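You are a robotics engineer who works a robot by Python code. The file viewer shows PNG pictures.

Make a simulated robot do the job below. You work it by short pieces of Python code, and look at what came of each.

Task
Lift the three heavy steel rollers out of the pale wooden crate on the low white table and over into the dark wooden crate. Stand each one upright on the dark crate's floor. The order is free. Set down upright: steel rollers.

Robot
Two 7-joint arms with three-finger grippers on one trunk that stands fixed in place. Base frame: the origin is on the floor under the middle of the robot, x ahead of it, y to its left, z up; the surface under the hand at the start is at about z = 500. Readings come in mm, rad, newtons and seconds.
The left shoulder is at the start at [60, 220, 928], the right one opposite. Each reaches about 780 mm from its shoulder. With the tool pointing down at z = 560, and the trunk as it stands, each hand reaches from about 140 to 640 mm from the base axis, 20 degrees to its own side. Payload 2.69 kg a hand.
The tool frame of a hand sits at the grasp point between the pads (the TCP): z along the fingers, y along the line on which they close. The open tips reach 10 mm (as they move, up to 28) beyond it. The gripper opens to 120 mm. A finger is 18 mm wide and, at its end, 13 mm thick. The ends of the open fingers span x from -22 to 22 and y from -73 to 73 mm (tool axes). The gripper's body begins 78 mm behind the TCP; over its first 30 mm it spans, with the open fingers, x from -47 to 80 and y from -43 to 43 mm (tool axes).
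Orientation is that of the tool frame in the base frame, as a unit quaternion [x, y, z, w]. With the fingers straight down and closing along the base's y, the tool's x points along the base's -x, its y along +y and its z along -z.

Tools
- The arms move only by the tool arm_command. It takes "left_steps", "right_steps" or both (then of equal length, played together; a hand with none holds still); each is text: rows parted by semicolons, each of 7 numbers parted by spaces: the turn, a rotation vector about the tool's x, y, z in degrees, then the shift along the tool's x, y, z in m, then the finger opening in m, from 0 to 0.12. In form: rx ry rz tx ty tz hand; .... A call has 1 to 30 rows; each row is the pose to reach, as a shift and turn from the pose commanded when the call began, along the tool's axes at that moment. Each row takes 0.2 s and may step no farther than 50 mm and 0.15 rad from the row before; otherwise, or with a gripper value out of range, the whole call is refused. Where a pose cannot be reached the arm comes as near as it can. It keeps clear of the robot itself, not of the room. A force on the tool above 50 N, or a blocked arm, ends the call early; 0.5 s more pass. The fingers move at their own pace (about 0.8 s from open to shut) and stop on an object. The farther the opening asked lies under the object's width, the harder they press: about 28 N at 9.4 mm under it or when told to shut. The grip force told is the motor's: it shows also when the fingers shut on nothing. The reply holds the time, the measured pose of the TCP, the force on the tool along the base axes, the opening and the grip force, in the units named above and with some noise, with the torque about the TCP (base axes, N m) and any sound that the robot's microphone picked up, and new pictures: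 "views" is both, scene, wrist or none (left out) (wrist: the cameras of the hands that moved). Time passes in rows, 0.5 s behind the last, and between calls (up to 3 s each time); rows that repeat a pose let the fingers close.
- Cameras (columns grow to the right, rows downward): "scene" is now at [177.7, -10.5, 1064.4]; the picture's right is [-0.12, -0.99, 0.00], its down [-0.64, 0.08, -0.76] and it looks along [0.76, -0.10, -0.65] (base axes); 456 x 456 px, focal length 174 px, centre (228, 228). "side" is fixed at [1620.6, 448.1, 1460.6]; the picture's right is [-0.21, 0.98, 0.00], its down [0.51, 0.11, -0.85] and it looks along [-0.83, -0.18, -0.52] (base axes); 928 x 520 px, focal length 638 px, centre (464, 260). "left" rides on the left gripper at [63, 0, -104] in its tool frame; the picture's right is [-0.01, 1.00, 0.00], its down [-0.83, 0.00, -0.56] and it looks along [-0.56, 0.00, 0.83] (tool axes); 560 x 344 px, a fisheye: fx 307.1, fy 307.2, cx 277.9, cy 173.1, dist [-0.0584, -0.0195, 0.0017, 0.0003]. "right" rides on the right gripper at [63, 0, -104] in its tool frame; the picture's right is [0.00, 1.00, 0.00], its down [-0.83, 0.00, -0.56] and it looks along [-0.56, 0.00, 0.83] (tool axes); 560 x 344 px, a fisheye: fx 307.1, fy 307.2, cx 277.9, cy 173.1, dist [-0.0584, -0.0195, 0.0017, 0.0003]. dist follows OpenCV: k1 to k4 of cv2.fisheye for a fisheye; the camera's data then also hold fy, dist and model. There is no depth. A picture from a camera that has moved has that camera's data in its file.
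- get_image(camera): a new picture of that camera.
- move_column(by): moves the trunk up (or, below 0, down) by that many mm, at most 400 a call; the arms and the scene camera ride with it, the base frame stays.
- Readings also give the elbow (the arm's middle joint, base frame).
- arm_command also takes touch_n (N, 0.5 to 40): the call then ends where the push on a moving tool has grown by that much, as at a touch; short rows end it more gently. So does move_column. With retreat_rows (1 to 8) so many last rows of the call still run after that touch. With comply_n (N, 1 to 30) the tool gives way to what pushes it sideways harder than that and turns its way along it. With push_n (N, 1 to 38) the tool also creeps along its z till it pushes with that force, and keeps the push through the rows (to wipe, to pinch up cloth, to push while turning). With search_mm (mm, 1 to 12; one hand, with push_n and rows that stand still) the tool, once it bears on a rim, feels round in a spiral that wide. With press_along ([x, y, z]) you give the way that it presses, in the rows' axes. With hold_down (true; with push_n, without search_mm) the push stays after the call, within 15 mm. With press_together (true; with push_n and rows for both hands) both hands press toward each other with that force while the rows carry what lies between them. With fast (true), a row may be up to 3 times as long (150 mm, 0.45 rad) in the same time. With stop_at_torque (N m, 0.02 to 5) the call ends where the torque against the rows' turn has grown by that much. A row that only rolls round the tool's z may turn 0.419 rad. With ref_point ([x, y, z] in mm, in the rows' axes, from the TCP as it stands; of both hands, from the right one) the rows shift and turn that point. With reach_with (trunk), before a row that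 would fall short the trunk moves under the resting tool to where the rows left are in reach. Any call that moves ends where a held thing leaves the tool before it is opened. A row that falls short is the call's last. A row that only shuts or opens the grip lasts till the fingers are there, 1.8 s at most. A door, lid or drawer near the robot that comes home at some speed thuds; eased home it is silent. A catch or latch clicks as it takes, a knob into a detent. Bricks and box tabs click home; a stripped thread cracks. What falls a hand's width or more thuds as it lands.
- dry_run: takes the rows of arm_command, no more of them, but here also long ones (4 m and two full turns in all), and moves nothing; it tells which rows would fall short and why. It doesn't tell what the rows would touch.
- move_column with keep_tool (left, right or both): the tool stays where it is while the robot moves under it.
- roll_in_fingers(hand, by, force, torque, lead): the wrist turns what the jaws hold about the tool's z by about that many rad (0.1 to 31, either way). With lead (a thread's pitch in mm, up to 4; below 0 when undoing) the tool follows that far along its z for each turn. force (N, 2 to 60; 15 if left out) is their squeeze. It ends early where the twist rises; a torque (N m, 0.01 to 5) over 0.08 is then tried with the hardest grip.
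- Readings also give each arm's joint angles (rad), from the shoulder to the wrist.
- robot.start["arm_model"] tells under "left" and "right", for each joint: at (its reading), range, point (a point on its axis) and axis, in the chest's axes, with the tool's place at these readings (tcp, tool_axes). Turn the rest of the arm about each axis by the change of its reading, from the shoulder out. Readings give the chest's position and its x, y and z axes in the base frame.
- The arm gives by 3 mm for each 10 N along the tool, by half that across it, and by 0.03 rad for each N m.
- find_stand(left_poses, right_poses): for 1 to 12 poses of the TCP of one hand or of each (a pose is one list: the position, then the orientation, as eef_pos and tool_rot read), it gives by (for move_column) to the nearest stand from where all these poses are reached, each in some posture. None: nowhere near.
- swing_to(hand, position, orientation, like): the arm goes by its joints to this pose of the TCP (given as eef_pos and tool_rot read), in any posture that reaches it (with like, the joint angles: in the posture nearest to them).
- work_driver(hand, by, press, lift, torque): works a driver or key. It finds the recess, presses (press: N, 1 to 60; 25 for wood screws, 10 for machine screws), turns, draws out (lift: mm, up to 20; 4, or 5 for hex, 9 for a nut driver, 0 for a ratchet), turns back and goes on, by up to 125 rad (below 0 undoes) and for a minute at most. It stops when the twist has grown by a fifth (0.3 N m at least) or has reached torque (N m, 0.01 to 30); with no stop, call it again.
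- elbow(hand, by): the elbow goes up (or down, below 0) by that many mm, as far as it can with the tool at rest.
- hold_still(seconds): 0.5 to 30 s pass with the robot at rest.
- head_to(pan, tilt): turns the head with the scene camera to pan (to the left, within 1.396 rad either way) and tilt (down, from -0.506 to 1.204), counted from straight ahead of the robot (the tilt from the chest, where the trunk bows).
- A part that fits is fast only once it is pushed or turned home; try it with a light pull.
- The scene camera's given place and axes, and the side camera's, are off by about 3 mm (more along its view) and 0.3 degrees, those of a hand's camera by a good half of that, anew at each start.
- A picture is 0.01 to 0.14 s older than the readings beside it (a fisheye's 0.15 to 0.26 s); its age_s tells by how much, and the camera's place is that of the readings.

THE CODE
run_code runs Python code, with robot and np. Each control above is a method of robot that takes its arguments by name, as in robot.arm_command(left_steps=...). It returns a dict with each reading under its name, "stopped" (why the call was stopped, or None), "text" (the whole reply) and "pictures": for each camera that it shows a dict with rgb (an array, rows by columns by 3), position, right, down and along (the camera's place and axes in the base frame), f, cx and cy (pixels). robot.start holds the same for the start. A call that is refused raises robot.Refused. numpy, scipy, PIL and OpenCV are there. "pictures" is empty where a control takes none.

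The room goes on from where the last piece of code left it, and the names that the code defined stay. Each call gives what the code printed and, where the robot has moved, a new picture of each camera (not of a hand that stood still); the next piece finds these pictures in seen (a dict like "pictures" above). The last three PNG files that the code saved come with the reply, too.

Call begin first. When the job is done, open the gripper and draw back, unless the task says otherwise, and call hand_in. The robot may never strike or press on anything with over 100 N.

Request:
begin()

```text
The code runs in /workdir/runs/start0.
t: 0.0
left_eef_pos: [386.0, 127.6, 939.9]
left_tool_rot: [0.0, 1.0, 0.0, 0.0]
left_contact_force: [-0.4, -0.3, 0.3]
left_wrist_torque: [0.02, 0.03, 0.01]
left_finger_gap: 120.0
left_finger_force: 0.0
left_joint angles: [2.96, 0.553, 1.255, 1.71, -0.848, -1.653, 1.068]
left_elbow: [238.7, 353.3, 1119.3]
right_eef_pos: [452.1, -154.5, 897.1]
right_tool_rot: [-0.001, 1.0, -0.001, 0.002]
right_contact_force: [0.0, 0.3, 0.9]
right_wrist_torque: [-0.02, -0.01, 0.02]
right_finger_gap: 119.9
right_finger_force: 0.1
right_joint angles: [2.96, 0.478, 0.958, 1.552, -0.833, -1.489, 0.805]
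right_elbow: [249.0, -334.4, 1119.1]
trunk travel left (down, up): [-300.0, 138.0]
chest position: [43.7, 1.1, 937.9]
chest axes: [[0.8607, 0.0003, -0.5091], [-0.0004, 1.0, 0.0], [0.5091, 0.0002, 0.8607]]
head pan, tilt: [-0.126, 0.702]
at 0 s; pictures: scene, right, left, side
```

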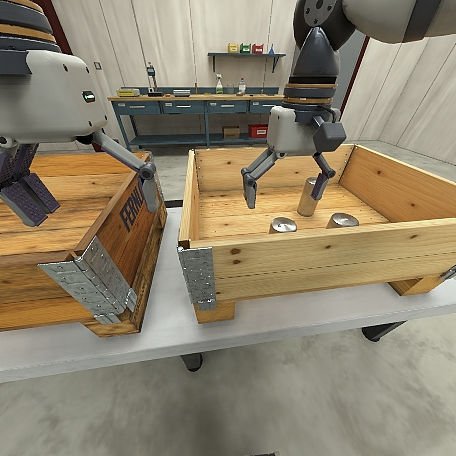

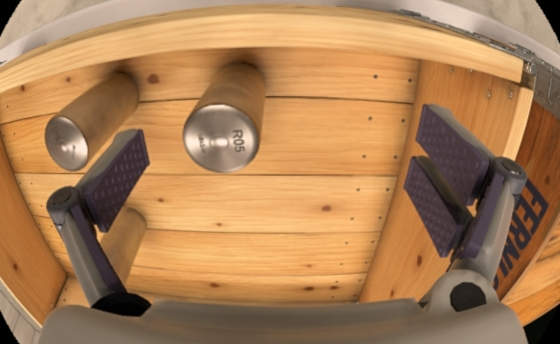

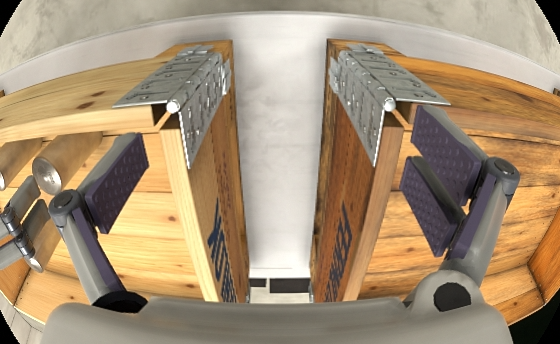

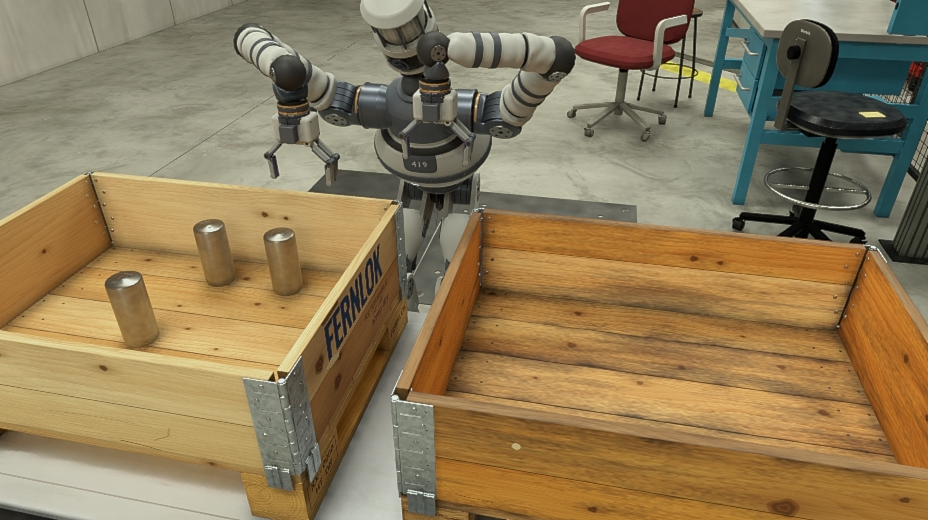

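```python
from PIL import Image
import cv2
s=robot.start
print(s.keys())
for k,p in s['pictures'].items():
    print(k,{a:(b if a!='rgb' else b.shape) for a,b in p.items()})
print(s['arm_model'])
def save(p,name,scale=2,crop=None):
    im=Image.fromarray(p['rgb'])
    if crop: im=im.crop(crop)
    im=im.resize((int(im.width*scale),int(im.height*scale)),Image.LANCZOS)
    im.save(name)
P0=s['pictures']
save(P0['side'],'side.png',2)
save(P0['scene'],'scene.png',3)
save(P0['right'],'right.png',3)
```

```text
dict_keys(['stopped', 'text', 't', 'left_eef_pos', 'left_tool_rot', 'left_contact_force', 'left_wrist_torque', 'left_finger_gap', 'left_finger_force', 'left_joint angles', 'left_elbow', 'right_eef_pos', 'right_tool_rot', 'right_contact_force', 'right_wrist_torque', 'right_finger_gap', 'right_finger_force', 'right_joint angles', 'right_elbow', 'trunk travel left (down, up)', 'chest position', 'chest axes', 'head pan, tilt', 'pictures', 'arm_model'])
scene {'position': array([ 177.7,  -10.5, 1064.4]), 'right': array([-0.125 , -0.9922,  0.    ]), 'down': array([-0.6407,  0.0807, -0.7636]), 'along': array([ 0.7576, -0.0954, -0.6457]), 'f': 173.6, 'cx': 228.0, 'cy': 228.0, 'age_s': 0.038, 'rgb': (456, 456, 3)}
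right {'position': array([ 390.1, -153.5, 1002.2]), 'right': array([-6.6e-03,  1.0e+00,  6.0e-04]), 'down': array([0.8302, 0.0051, 0.5576]), 'along': array([ 0.5576,  0.0041, -0.8302]), 'f': 307.1, 'cx': 277.9, 'cy': 173.1, 'fy': 307.2, 'dist': array([-0.0584, -0.0195,  0.0017,  0.0003]), 'model': 'fisheye', 'age_s': 0.251, 'rgb': (344, 560, 3)}
left {'position': array([ 322. ,  128.3, 1044.4]), 'right': array([4.9e-03, 1.0e+00, 3.0e-04]), 'down': array([ 0.8311, -0.0043,  0.556 ]), 'along': array([ 0.556 , -0.0025, -0.8311]), 'f': 307.1, 'cx': 277.9, 'cy': 173.1, 'fy': 307.2, 'dist': array([-0.0584, -0.0195,  0.0017,  0.0003]), 'model': 'fisheye', 'age_s': 0.238, 'rgb': (344, 560, 3)}
side {'position': array([1620.6,  448.1, 1460.6]), 'right': array([-0.2083,  0.9781,  0.    ]), 'down': array([ 0.5118,  0.109 , -0.8522]), 'along': array([-0.8335, -0.1775, -0.5232]), 'f': 638.4, 'cx': 464.0, 'cy': 260.0, 'age_s': 0.126, 'rgb': (520, 928, 3)}
{'left': {'at': [2.96008, 0.55397, 1.25489, 1.70972, -0.84788, -1.65352, 1.06901], 'range': [[-1.15192, 2.96706], [-0.40143, 2.56563], [-2.56563, 2.56563], [0.03491, 2.51327], [-2.86234, 2.86234], [-2.00713, 2.00713], [-3.00197, 3.00197]], 'point': [[20.0, 154.2, 0.0], [20.0, 220.2, 0.0], [33.4, 266.2, 73.1], [75.9, 350.5, 255.9], [113.7, 287.0, 308.2], [181.5, 127.3, 365.9], [209.5, 127.3, 318.6]], 'axis': [[0.0, -1.0, 0.0], [-0.9836, 0.0, 0.1806], [-0.1536, -0.526, -0.8365], [0.9054, 0.2642, -0.3324], [-0.3708, 0.8734, -0.3157], [-0.7542, -0.4816, -0.4465], [-0.5095, 0.0001, 0.8605]], 'slides': [False, False, False, False, False, False, False], 'tcp': [293.7, 127.3, 176.3], 'tool_axes': [[-0.8605, -0.0006, -0.5095], [-0.0005, 1.0, -0.0004], [0.5095, -0.0001, -0.8605]]}, 'right': {'at': [2.96008, 0.47822, 0.95906, 1.5523, -0.83287,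 -1.48946, 0.8039], 'range': [[-1.15192, 2.96706], [-0.40143, 2.56563], [-2.56563, 2.56563], [0.03491, 2.51327], [-2.86234, 2.86234], [-2.00713, 2.00713], [-3.00197, 3.00197]], 'point': [[20.0, -154.2, 0.0], [20.0, -220.2, 0.0], [34.0, -260.4, 76.3], [84.6, -333.7, 261.8], [143.5, -285.3, 310.8], [259.7, -154.0, 362.5], [287.8, -154.0, 315.2]], 'axis': [[0.0, -1.0, 0.0], [0.9836, 0.0, -0.1806], [0.1603, -0.4602, 0.8732], [-0.7574, 0.5099, 0.4078], [0.6358, 0.7181, 0.283], [0.6195, -0.6934, 0.368], [0.5106, -0.0001, -0.8598]], 'slides': [False, False, False, False, False, False, False], 'tcp': [372.2, -154.1, 173.0], 'tool_axes': [[-0.8598, -0.0006, -0.5106], [-0.0005, 1.0, -0.0004], [0.5106, -0.0001, -0.8598]]}}
at 0 s; pictures: side.png, scene.png, right.png
```

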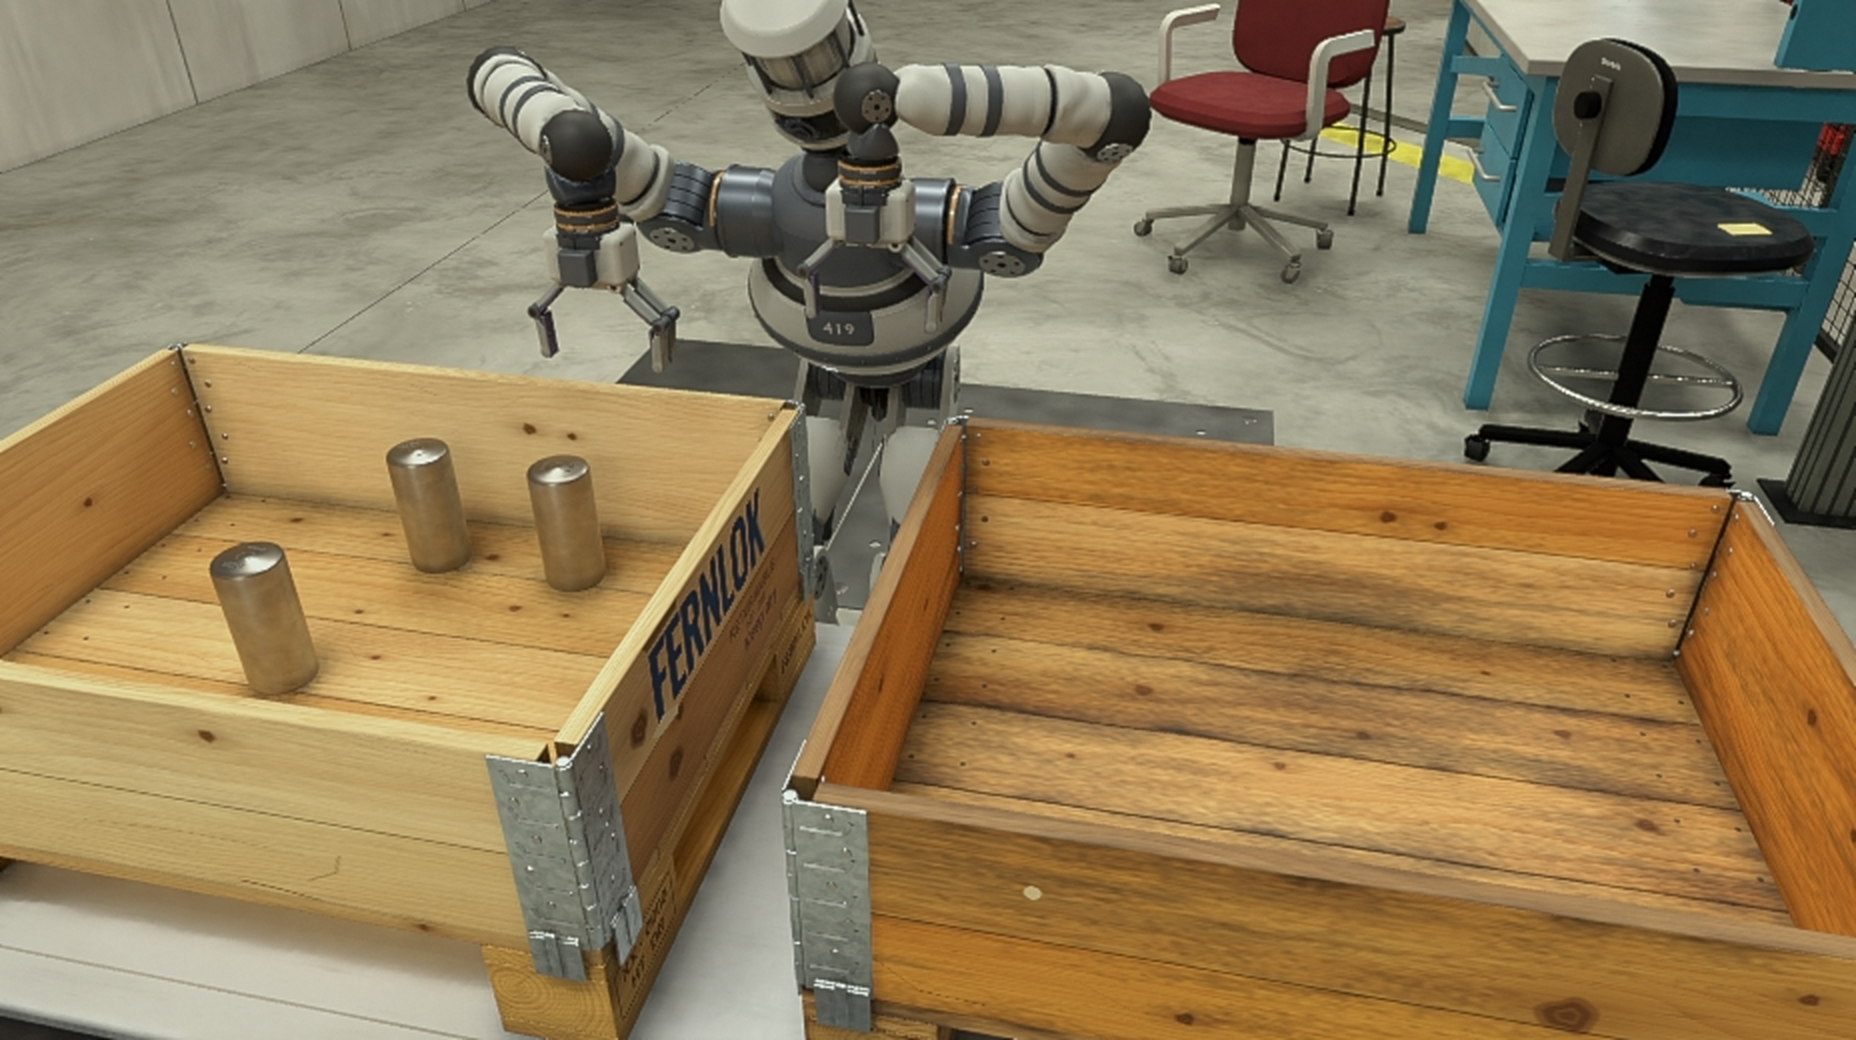

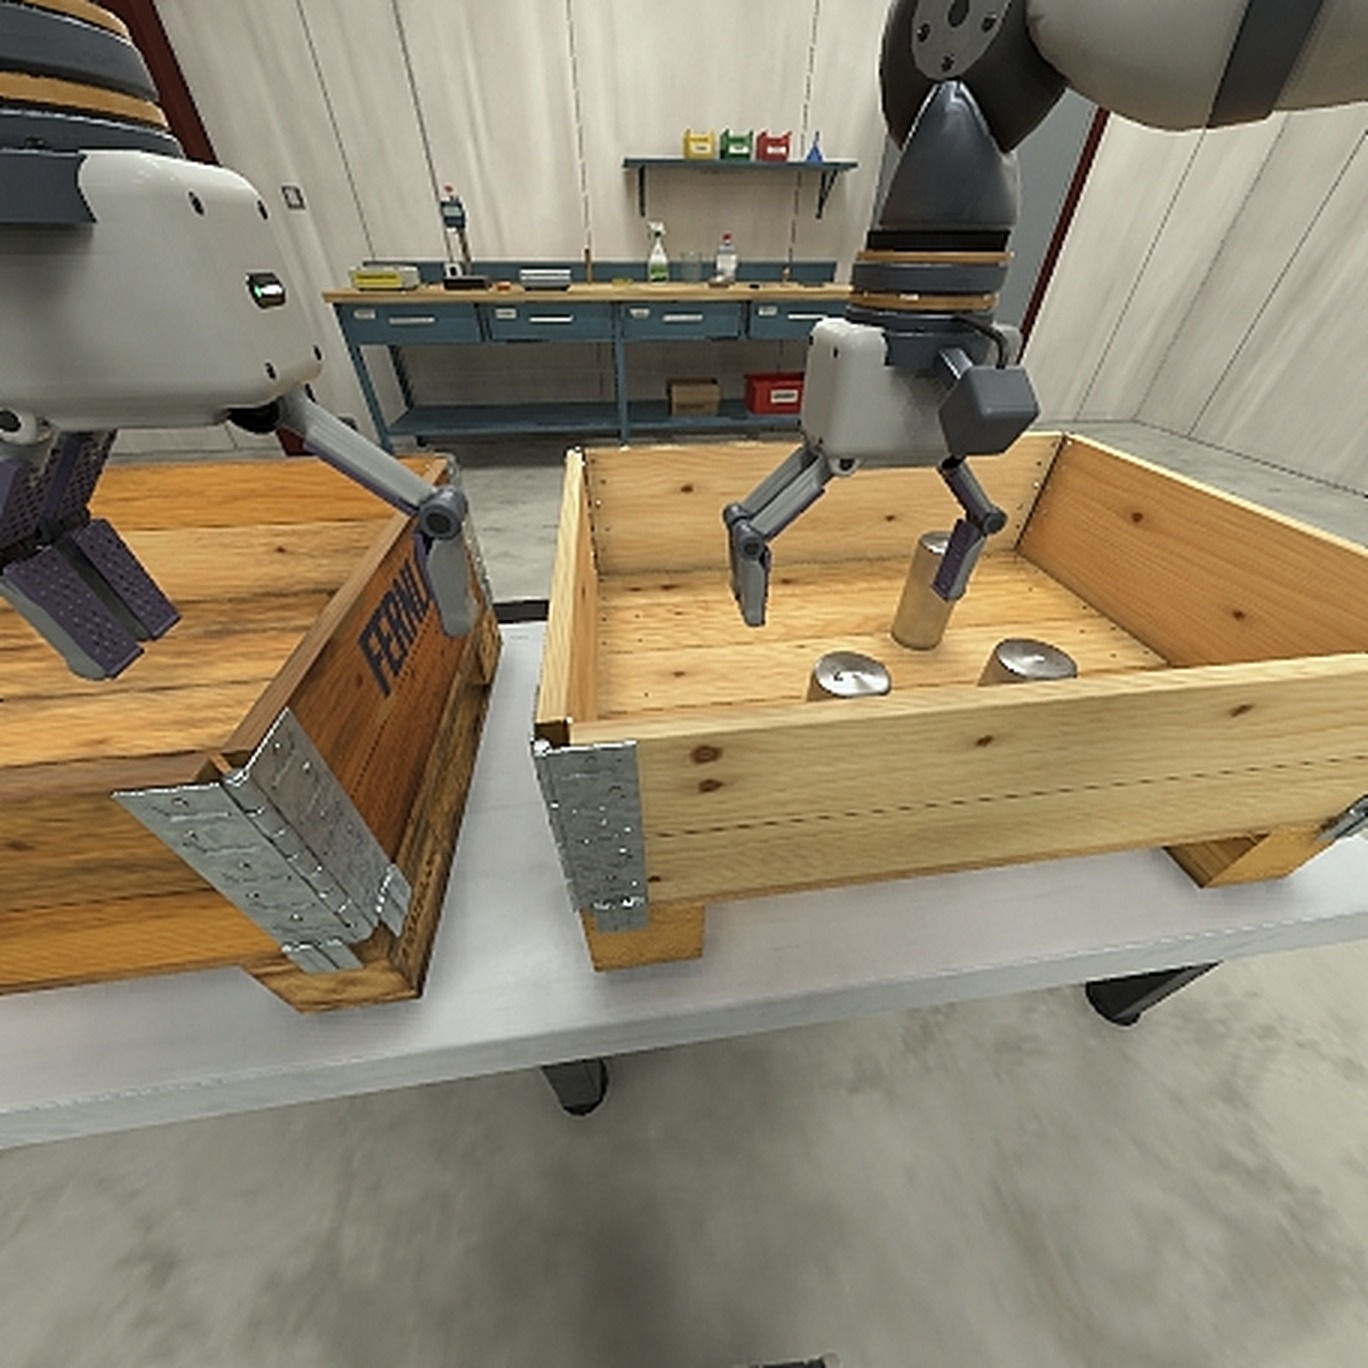

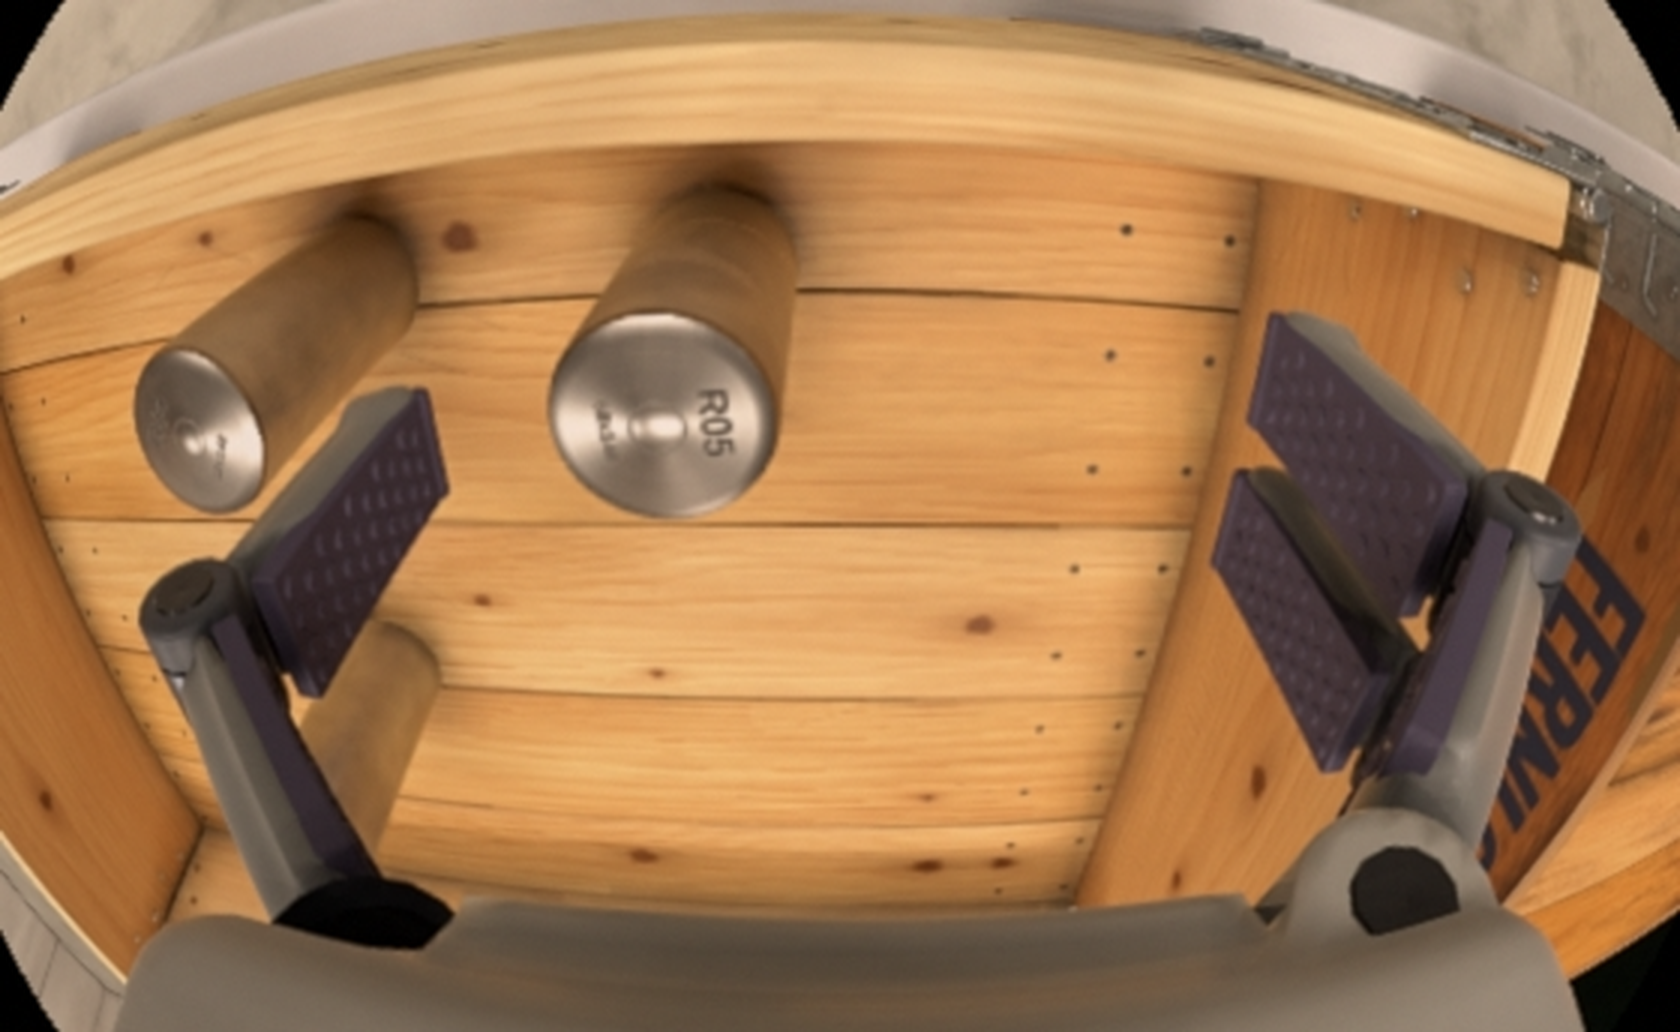

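```python
def ray(p,u,v):
    if p.get('model')=='fisheye':
        K=np.array([[p['f'],0,p['cx']],[0,p['fy'],p['cy']],[0,0,1.]])
        xd=(u-p['cx'])/p['f']; yd=(v-p['cy'])/p['fy']
        rd=np.hypot(xd,yd); th=rd; k=p['dist']
        for _ in range(30):
            f=th*(1+k[0]*th**2+k[1]*th**4+k[2]*th**6+k[3]*th**8)-rd
            df=1+3*k[0]*th**2+5*k[1]*th**4+7*k[2]*th**6+9*k[3]*th**8
            th-=f/df
        d=np.array([np.sin(th)*xd/max(rd,1e-9),np.sin(th)*yd/max(rd,1e-9),np.cos(th)])
    else:
        d=np.array([(u-p['cx'])/p['f'],(v-p['cy'])/p['f'],1.])
    w=d[0]*p['right']+d[1]*p['down']+d[2]*p['along']
    return np.array(p['position'],float),w/np.linalg.norm(w)
def proj(p,X):
    X=np.array(X,float)-p['position']
    x,y,z=X@p['right'],X@p['down'],X@p['along']
    if p.get('model')=='fisheye':
        r=np.hypot(x,y); th=np.arctan2(r,z); k=p['dist']
        rd=th*(1+k[0]*th**2+k[1]*th**4+k[2]*th**6+k[3]*th**8)
        return np.array([p['cx']+p['f']*rd*x/max(r,1e-9),p['cy']+p['fy']*rd*y/max(r,1e-9)])
    return np.array([p['cx']+p['f']*x/z,p['cy']+p['f']*y/z])
def tri(*obs):
    A=np.zeros((3,3));b=np.zeros(3);R=[]
    for p,u,v in obs:
        o,d=ray(p,u,v);M=np.eye(3)-np.outer(d,d);A+=M;b+=M@o;R.append((o,M))
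    X=np.linalg.solve(A,b)
    return X.round(1),[round(float(np.linalg.norm(M@(X-o))),1) for o,M in R]
def onz(p,u,v,z):
    o,d=ray(p,u,v);return (o+d*(z-o[2])/d[2]).round(1)
S,C,Rr,L=P0['side'],P0['scene'],P0['right'],P0['left']
print('A top',tri((S,559/2,468/2),(C,851/3,675/3),(Rr,662/3,420/3)))
print('B top',tri((S,418/2,452/2),(C,1037/3,659/3),(Rr,196/3,432/3)))
print('C top',tri((S,248/2,560/2),(C,940/3,541/3)))
print('pale near-left corner',tri((S,797/2,405/2),(C,541/3,747/3),(L,174,106)))
print('pale far-left corner',tri((S,563/2,763/2),(C,577/3,451/3)))
print('pale far-right', onz(C,1065/3,435/3,800))
print('pale near-right', onz(S,178/2,347/2,800))
print('dark near-right corner',tri((S,958/2,421/2),(C,234/3,778/3),(L,390,104)))
print('dark far-right corner',tri((S,791/2,795/2),(C,450/3,457/3)))
print('dark near-left',onz(S,1742/2,495/2,800))
print('knot floor',tri((S,493/2,557/2),(Rr,459/3,237/3)))
print('knot floor2',tri((S,515/2,608/2),(Rr,483/3,600/3)))
for z in (580,590,600,610):
    print(z,onz(S,576/2,573/2,z),onz(S,441/2,556/2,z),onz(S,283/2,672/2,z),onz(S,962/2,575/2,z),onz(S,1677/2,655/2,z),onz(S,226/2,492/2,z))
```

```text
A top (array([ 509.3, -200.7,  776.5]), [1.4, 1.3, 0.7])
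B top (array([ 507.7, -373.2,  777.2]), [0.4, 1.2, 1.2])
C top (array([ 748.9, -408.2,  780.4]), [2.1, 2.1])
pale near-left corner (array([404.7,  45.4, 828.9]), [4.7, 3.6, 2.1])
pale far-left corner (array([998.6,  45.9, 830.7]), [1.0, 1.0])
pale far-right [1094.  -820.7  800. ]
pale near-right [ 356.1 -794.3  800. ]
dark near-right corner (array([402.7, 220.6, 827.2]), [1.6, 2.8, 3.7])
dark far-right corner (array([995.2, 221.2, 830.9]), [3.9, 3.9])
dark near-left [ 347.3 1027.1  800. ]
knot floor (array([ 490.3, -318.4,  632.2]), [0.8, 0.8])
knot floor2 (array([ 621.3, -262. ,  686.1]), [49.0, 49.0])
580 [ 430.6 -249.7  580. ] [ 430.4 -432.9  580. ] [ 679.8 -480.4  580. ] [335.7 217.3 580. ] [ 326.1 1033.6  580. ] [ 346.1 -804.5  580. ]
590 [ 444.1 -241.8  590. ] [ 443.9 -422.9  590. ] [ 690.5 -469.9  590. ] [350.3 219.9 590. ] [ 340.8 1027.   590. ] [ 360.5 -790.3  590. ]
600 [ 457.6 -233.9  600. ] [ 457.4 -412.9  600. ] [ 701.2 -459.3  600. ] [364.8 222.5 600. ] [ 355.5 1020.3  600. ] [ 375.  -776.1  600. ]
610 [ 471.1 -225.9  610. ] [ 471.  -402.9  610. ] [ 711.9 -448.8  610. ] [379.4 225.1 610. ] [ 370.2 1013.7  610. ] [ 389.5 -761.9  610. ]
at 0 s; pictures: none, as the robot has not moved
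```

```python
from scipy.spatial.transform import Rotation as Rot
print(onz(Rr,551/3,415/3,777),onz(Rr,775/3,420/3,777),onz(Rr,662/3,313/3,777),onz(Rr,668/3,518/3,777))
for z in (632,636,640):
    print(z,onz(S,576/2,573/2,z),onz(S,441/2,556/2,z),onz(S,283/2,672/2,z),onz(S,962/2,575/2,z),onz(S,1677/2,655/2,z),onz(S,226/2,492/2,z))
save(Rr,'r1.png',10,(175,95,270,180))
def ori(yaw=0,tilt=0,roll=0):
    # tool z down, tilted by tilt (deg) toward heading yaw; roll about tool z
    return Rot.from_euler('z',yaw,degrees=True)*Rot.from_euler('y',-tilt,degrees=True)*Rot.from_quat([0,1,0,0])*Rot.from_euler('z',roll,degrees=True)
print(ori(0,30).as_matrix().round(2))
def fs(hand,poses):
    try:
        r=robot.find_stand(**{hand+'_poses':[list(map(float,p))+list(map(float,q.as_quat())) for p,q in poses]})
        return r['text']
    except robot.Refused as e: return 'REF '+str(e)
for nm,h,p,q in [('A','right',(509,-201,745),ori()),('B','right',(508,-373,745),ori()),('C','right',(749,-408,745),ori()),('C30','right',(749,-408,745),ori(-15,30)),('C45','right',(749,-408,745),ori(-15,45)),
  ('Aleft','left',(509,-201,745),ori()),('Aleft','left',(509,-201,745),ori(-45,20)),('dark r','right',(520,340,745),ori(50,0)),('dark r30','right',(520,340,745),ori(50,30)),('dark r45','right',(520,340,745),ori(50,45))]:
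    print(nm,h,fs(h,[(p,q)]))
```

```text
[ 506.1 -233.2  777. ] [ 508.4 -168.8  777. ] [ 476.1 -198.1  777. ] [ 541.2 -201.8  777. ]
632 [ 500.9 -208.5  632. ] [ 500.7 -380.9  632. ] [ 735.4 -425.6  632. ] [411.5 230.9 632. ] [402.5 999.1 632. ] [ 421.3 -730.6  632. ]
636 [ 506.3 -205.3  636. ] [ 506.1 -376.9  636. ] [ 739.6 -421.4  636. ] [417.4 232.  636. ] [408.4 996.4 636. ] [ 427.1 -724.9  636. ]
640 [ 511.7 -202.2  640. ] [ 511.5 -372.9  640. ] [ 743.9 -417.1  640. ] [423.2 233.  640. ] [414.3 993.7 640. ] [ 432.9 -719.2  640. ]
[[-0.87  0.    0.5 ]
 [ 0.    1.    0.  ]
 [-0.5   0.   -0.87]]
A right by: 0.0
B right by: 0.0
C right by: None
C30 right by: None
C45 right by: None
Aleft left by: None
Aleft left by: None
dark r right by: None
dark r30 right by: None
dark r45 right by: None
at 0 s; pictures: scene, side, r1.png
```

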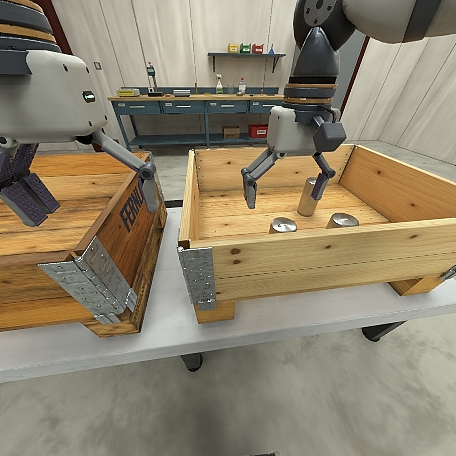

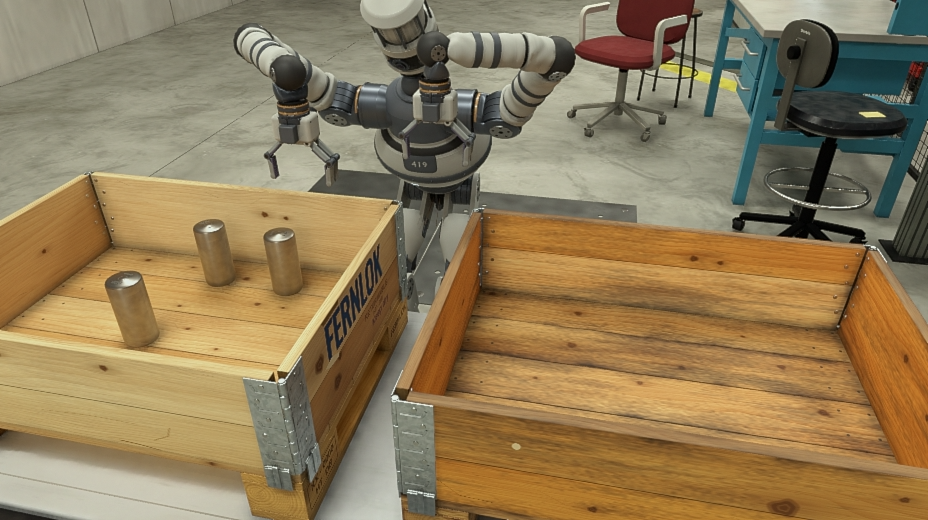

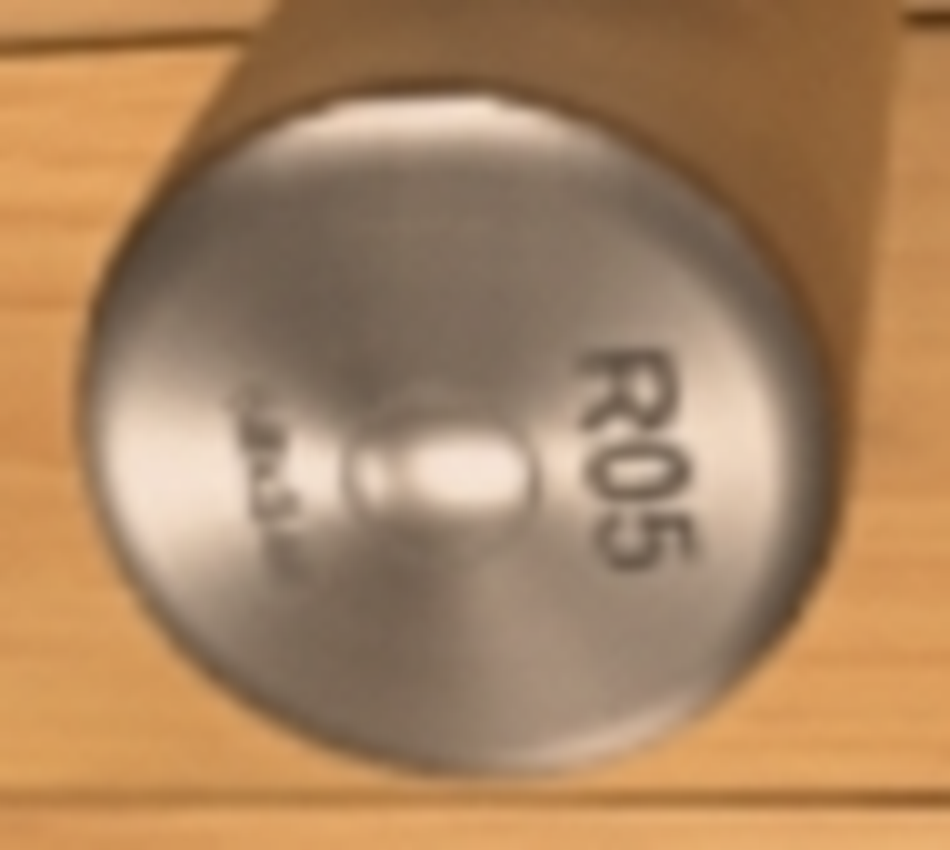

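```python
import time
t0=time.time()
for t in (45,50,55,60,70,80,90):
    print('C',t,fs('right',[((749,-408,750),ori(-15,t))]), fs('right',[((749,-408,900),ori(-15,t))]))
for x in (560,600,620,640,660,680,700):
    print('down',x,fs('right',[((x,-300,750),ori(-15,0))]))
for y in (-160,-120,-80,-40):
    print('left',y,fs('left',[((500,y,750),ori(-35,0))]),fs('left',[((500,y,980),ori(-35,0))]))
for t in (45,60,75,90):
    print('dark r',t,fs('right',[((490,300,750),ori(50,t))]))
print(time.time()-t0)
```

```text
C 45 by: None by: None
C 50 by: -100.0 by: None
C 55 by: -200.0 by: None
C 60 by: -200.0 by: 0.0
C 70 by: -200.0 by: 0.0
C 80 by: -200.0 by: 0.0
C 90 by: -200.0 by: -100.0
down 560 by: 0.0
down 600 by: None
down 620 by: None
down 640 by: None
down 660 by: None
down 680 by: None
down 700 by: None
left -160 by: None by: None
left -120 by: None by: None
left -80 by: None by: None
left -40 by: 0.0 by: None
dark r 45 by: None
dark r 60 by: 100.0
dark r 75 by: 0.0
dark r 90 by: -100.0
6.942219257354736
at 0 s; pictures: scene, side
```

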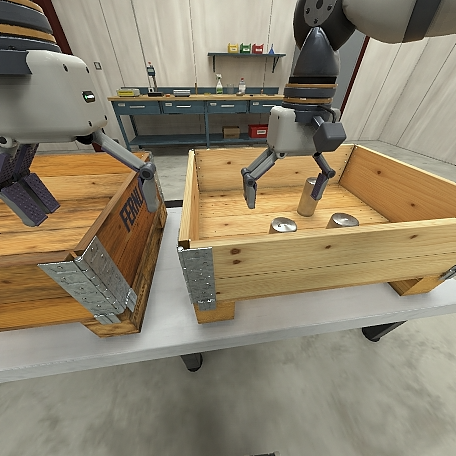

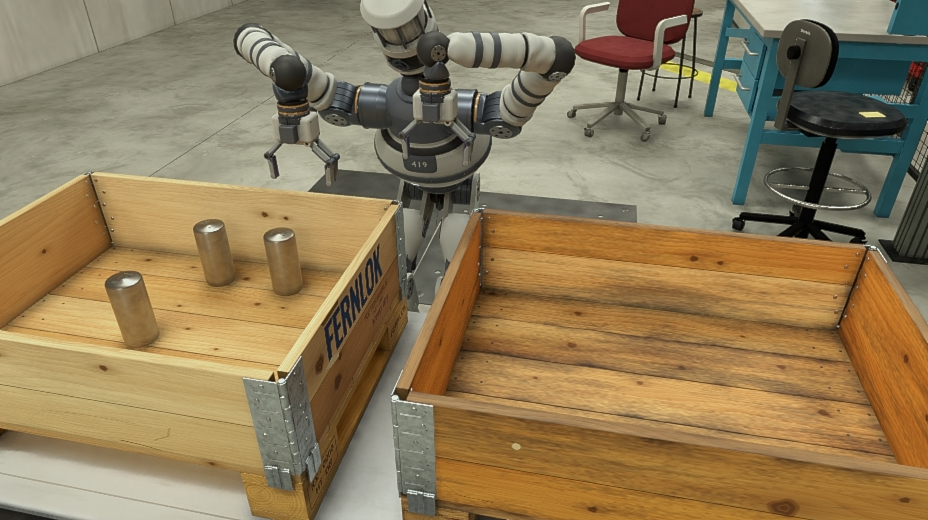

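```python
def show(r,keys=('stopped','t','left_eef_pos','right_eef_pos','left_tool_rot','right_tool_rot','chest position','chest axes','trunk travel left (down, up)')):
    for k in keys:
        if k in r: print(' ',k,r[k])
trunk=[(0,s['chest position'],s['chest axes'])]
r=robot.move_column(by=70); print(r['text'])
trunk.append((70,r['chest position'],r['chest axes']))
r=robot.move_column(by=60); print(r['text'])
trunk.append((130,r['chest position'],r['chest axes']))
```

```text
t: 1.4
left_eef_pos: [386.3, 126.9, 1009.3]
left_tool_rot: [-0.001, 1.0, 0.0, -0.003]
left_contact_force: [-0.5, 0.6, 0.3]
left_wrist_torque: [-0.02, 0.01, -0.01]
left_finger_gap: 120.0
left_finger_force: 0.0
left_joint angles: [2.953, 0.461, 1.009, 1.651, -0.726, -1.534, 0.913]
left_elbow: [207.5, 328.5, 1220.1]
right_eef_pos: [453.0, -153.7, 965.2]
right_tool_rot: [-0.001, 1.0, 0.0, -0.001]
right_contact_force: [-0.4, 0.5, 1.6]
right_wrist_torque: [0.04, 0.02, 0.0]
right_finger_gap: 119.9
right_finger_force: 0.1
right_joint angles: [2.95, 0.293, 0.634, 1.473, -0.565, -1.342, 0.581]
right_elbow: [220.0, -288.8, 1224.2]
trunk travel left (down, up): [-370.0, 68.0]
chest position: [27.0, 0.7, 1010.5]
chest axes: [[0.921, 0.0, -0.3896], [0.0, 1.0, 0.0001], [0.3896, -0.0001, 0.921]]
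head pan, tilt: [-0.126, 0.702]
t: 2.7
left_eef_pos: [387.7, 128.0, 1066.7]
left_tool_rot: [0.0, 1.0, -0.002, -0.002]
left_contact_force: [0.5, -0.9, 1.7]
left_wrist_torque: [0.02, 0.01, -0.02]
left_finger_gap: 120.0
left_finger_force: 0.1
left_joint angles: [2.887, 0.173, 0.543, 1.506, -0.36, -1.354, 0.532]
left_elbow: [152.0, 258.1, 1321.3]
right_eef_pos: [454.1, -153.9, 1025.6]
right_tool_rot: [0.0, 1.0, 0.001, 0.0]
right_contact_force: [-0.4, 0.3, 0.8]
right_wrist_torque: [0.04, 0.02, 0.05]
right_finger_gap: 119.9
right_finger_force: 0.0
right_joint angles: [2.716, 0.056, 0.318, 1.293, -0.227, -1.29, 0.3]
right_elbow: [195.3, -225.8, 1296.2]
trunk travel left (down, up): [-430.0, 8.0]
chest position: [-9.7, -0.3, 1070.3]
chest axes: [[0.9851, 0.0, -0.1718], [0.0, 1.0, 0.0], [0.1718, 0.0, 0.9851]]
head pan, tilt: [-0.126, 0.703]
at 3 s; pictures: scene, right, left, side
```

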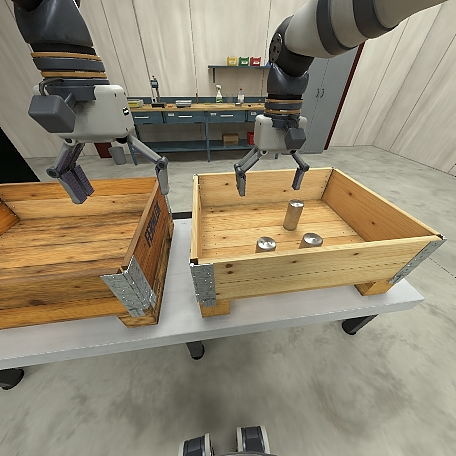

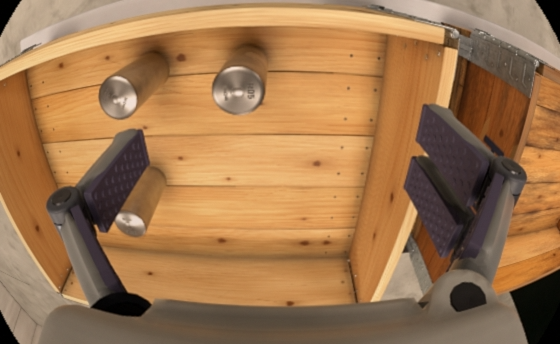

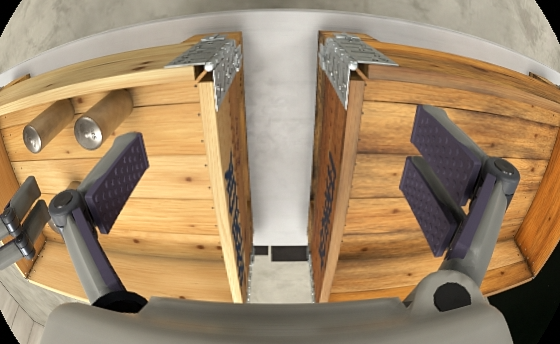

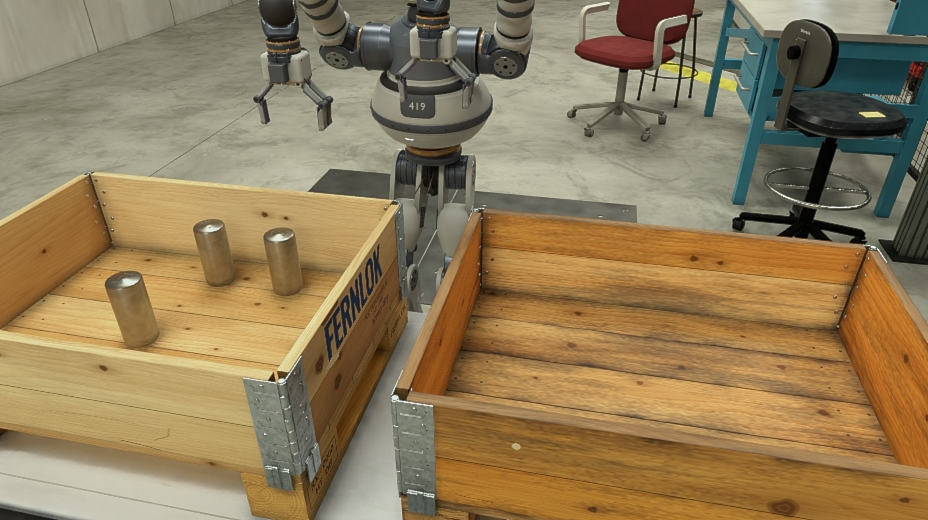

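```python
P1=dict(seen)
save(P1['right'],'right.png',3); save(P1['scene'],'scene.png',4,(150,130,456,340)); save(P1['left'],'left.png',3)
AM=s['arm_model']
def fk(hand,q,chest,allpts=False):
    m=AM[hand]; Rm=np.eye(3); t=np.zeros(3); pts=[];axs=[]
    for i in range(7):
        a=np.array(m['axis'][i]);a/=np.linalg.norm(a);p=np.array(m['point'][i])
        pts.append(Rm@p+t);axs.append(Rm@a)
        Ri=Rot.from_rotvec(a*(q[i]-m['at'][i])).as_matrix()
        t=t+Rm@(p-Ri@p); Rm=Rm@Ri
    cp=np.array(chest[0]);cR=np.array(chest[1]).T
    tcp=cR@(Rm@np.array(m['tcp'])+t)+cp
    Rt=cR@Rm@np.array(m['tool_axes']).T
    if allpts: return tcp,Rt,np.array([cR@p+cp for p in pts]),np.array([cR@a for a in axs])
    return tcp,Rt
ch=(r['chest position'],r['chest axes'])
for h in ('left','right'):
    a=fk(h,r[h+'_joint angles'],ch,True);print(a[0].round(1),a[1].round(2).tolist(),r[h+'_eef_pos']);print(a[2].round(0))
    print('zero',fk(h,np.zeros(7),((0,0,0),np.eye(3)),True))
```

```text
[ 387.4  127.1 1067.8] [[-1.0, 0.0, -0.0], [0.0, 1.0, -0.0], [0.0, -0.0, -1.0]] [387.7, 128.0, 1066.7]
[[  10.  154. 1067.]
 [  10.  220. 1067.]
 [  46.  235. 1145.]
 [ 152.  256. 1320.]
 [ 234.  219. 1327.]
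 [ 388.  128. 1288.]
 [ 388.  128. 1233.]]
zero (array([  19.94163573,  220.24918341, -780.32047456]), array([[-1.00002543e+00, -6.25185574e-05,  2.85533457e-06],
       [-2.84701661e-05,  1.00000020e+00, -1.90488231e-05],
       [-2.91479125e-06, -8.49879087e-06, -1.00002525e+00]]), array([[  20.        ,  154.2       ,    0.        ],
       [  20.        ,  220.2       ,    0.        ],
       [  20.01497984,  220.22405685,  -87.40234091],
       [  -8.31359174,  220.19874577, -291.18180845],
       [  20.01317309,  220.25669257, -377.17001134],
       [  19.99613934,  220.23886098, -560.00933805],
       [  19.98890296,  220.2357716 , -614.97559987]]), array([[ 0.00000000e+00, -1.00000000e+00,  0.00000000e+00],
       [ 9.99999997e-01,  0.00000000e+00, -7.59618054e-05],
       [ 8.50214131e-05,  7.98877029e-05,  9.99999993e-01],
       [-2.53088934e-05,  9.99999998e-01, -6.59258429e-05],
       [-2.19383682e-05,  3.45657149e-05,  9.99999999e-01],
       [ 8.90858039e-05, -9.99999996e-01,  2.25383015e-05],
       [-2.85526246e-06,  1.90483421e-05,  1.00000000e+00]]))
[ 452.6 -154.4 1024.8] [[-1.0, 0.0, 0.0], [0.0, 1.0, 0.0], [-0.0, 0.0, -1.0]] [454.1, -153.9, 1025.6]
[[  10. -154. 1067.]
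 [  10. -220. 1067.]
 [  59. -225. 1139.]
 [ 196. -228. 1292.]
 [ 284. -207. 1295.]
 [ 452. -155. 1245.]
 [ 452. -155. 1190.]]
zero (array([  20.06856954, -220.22581246, -780.44351056]), array([[-9.99984379e-01, -5.41098305e-05,  2.16746148e-05],
       [-1.99668084e-05,  1.00000020e+00,  8.85851050e-05],
       [-2.17363884e-05,  9.99655292e-05, -9.99984201e-01]]), array([[  20.        , -154.2       ,    0.        ],
       [  20.        , -220.2       ,    0.        ],
       [  20.00274272, -220.19076466,  -87.37121899],
       [  -8.25893833, -220.25311421, -291.19656946],
       [  20.10538361, -220.20361533, -377.26766095],
       [  20.09383653, -220.15922576, -560.0654123 ],
       [  20.10523439, -220.15702087, -615.08268109]]), array([[ 0.00000000e+00, -1.00000000e+00,  0.00000000e+00],
       [-9.99999997e-01,  0.00000000e+00,  7.59618054e-05],
       [-4.71224354e-05, -1.12475176e-05, -9.99999999e-01],
       [-7.08864459e-05,  9.99999997e-01, -3.50052230e-05],
       [ 2.27406566e-05, -2.33333301e-05, -9.99999999e-01],
       [ 1.23031676e-04, -9.99999990e-01, -6.82235949e-05],
       [ 2.16749571e-05,  8.85865043e-05, -9.99999996e-01]]))
at 3 s; pictures: right.png, scene.png, left.png
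```

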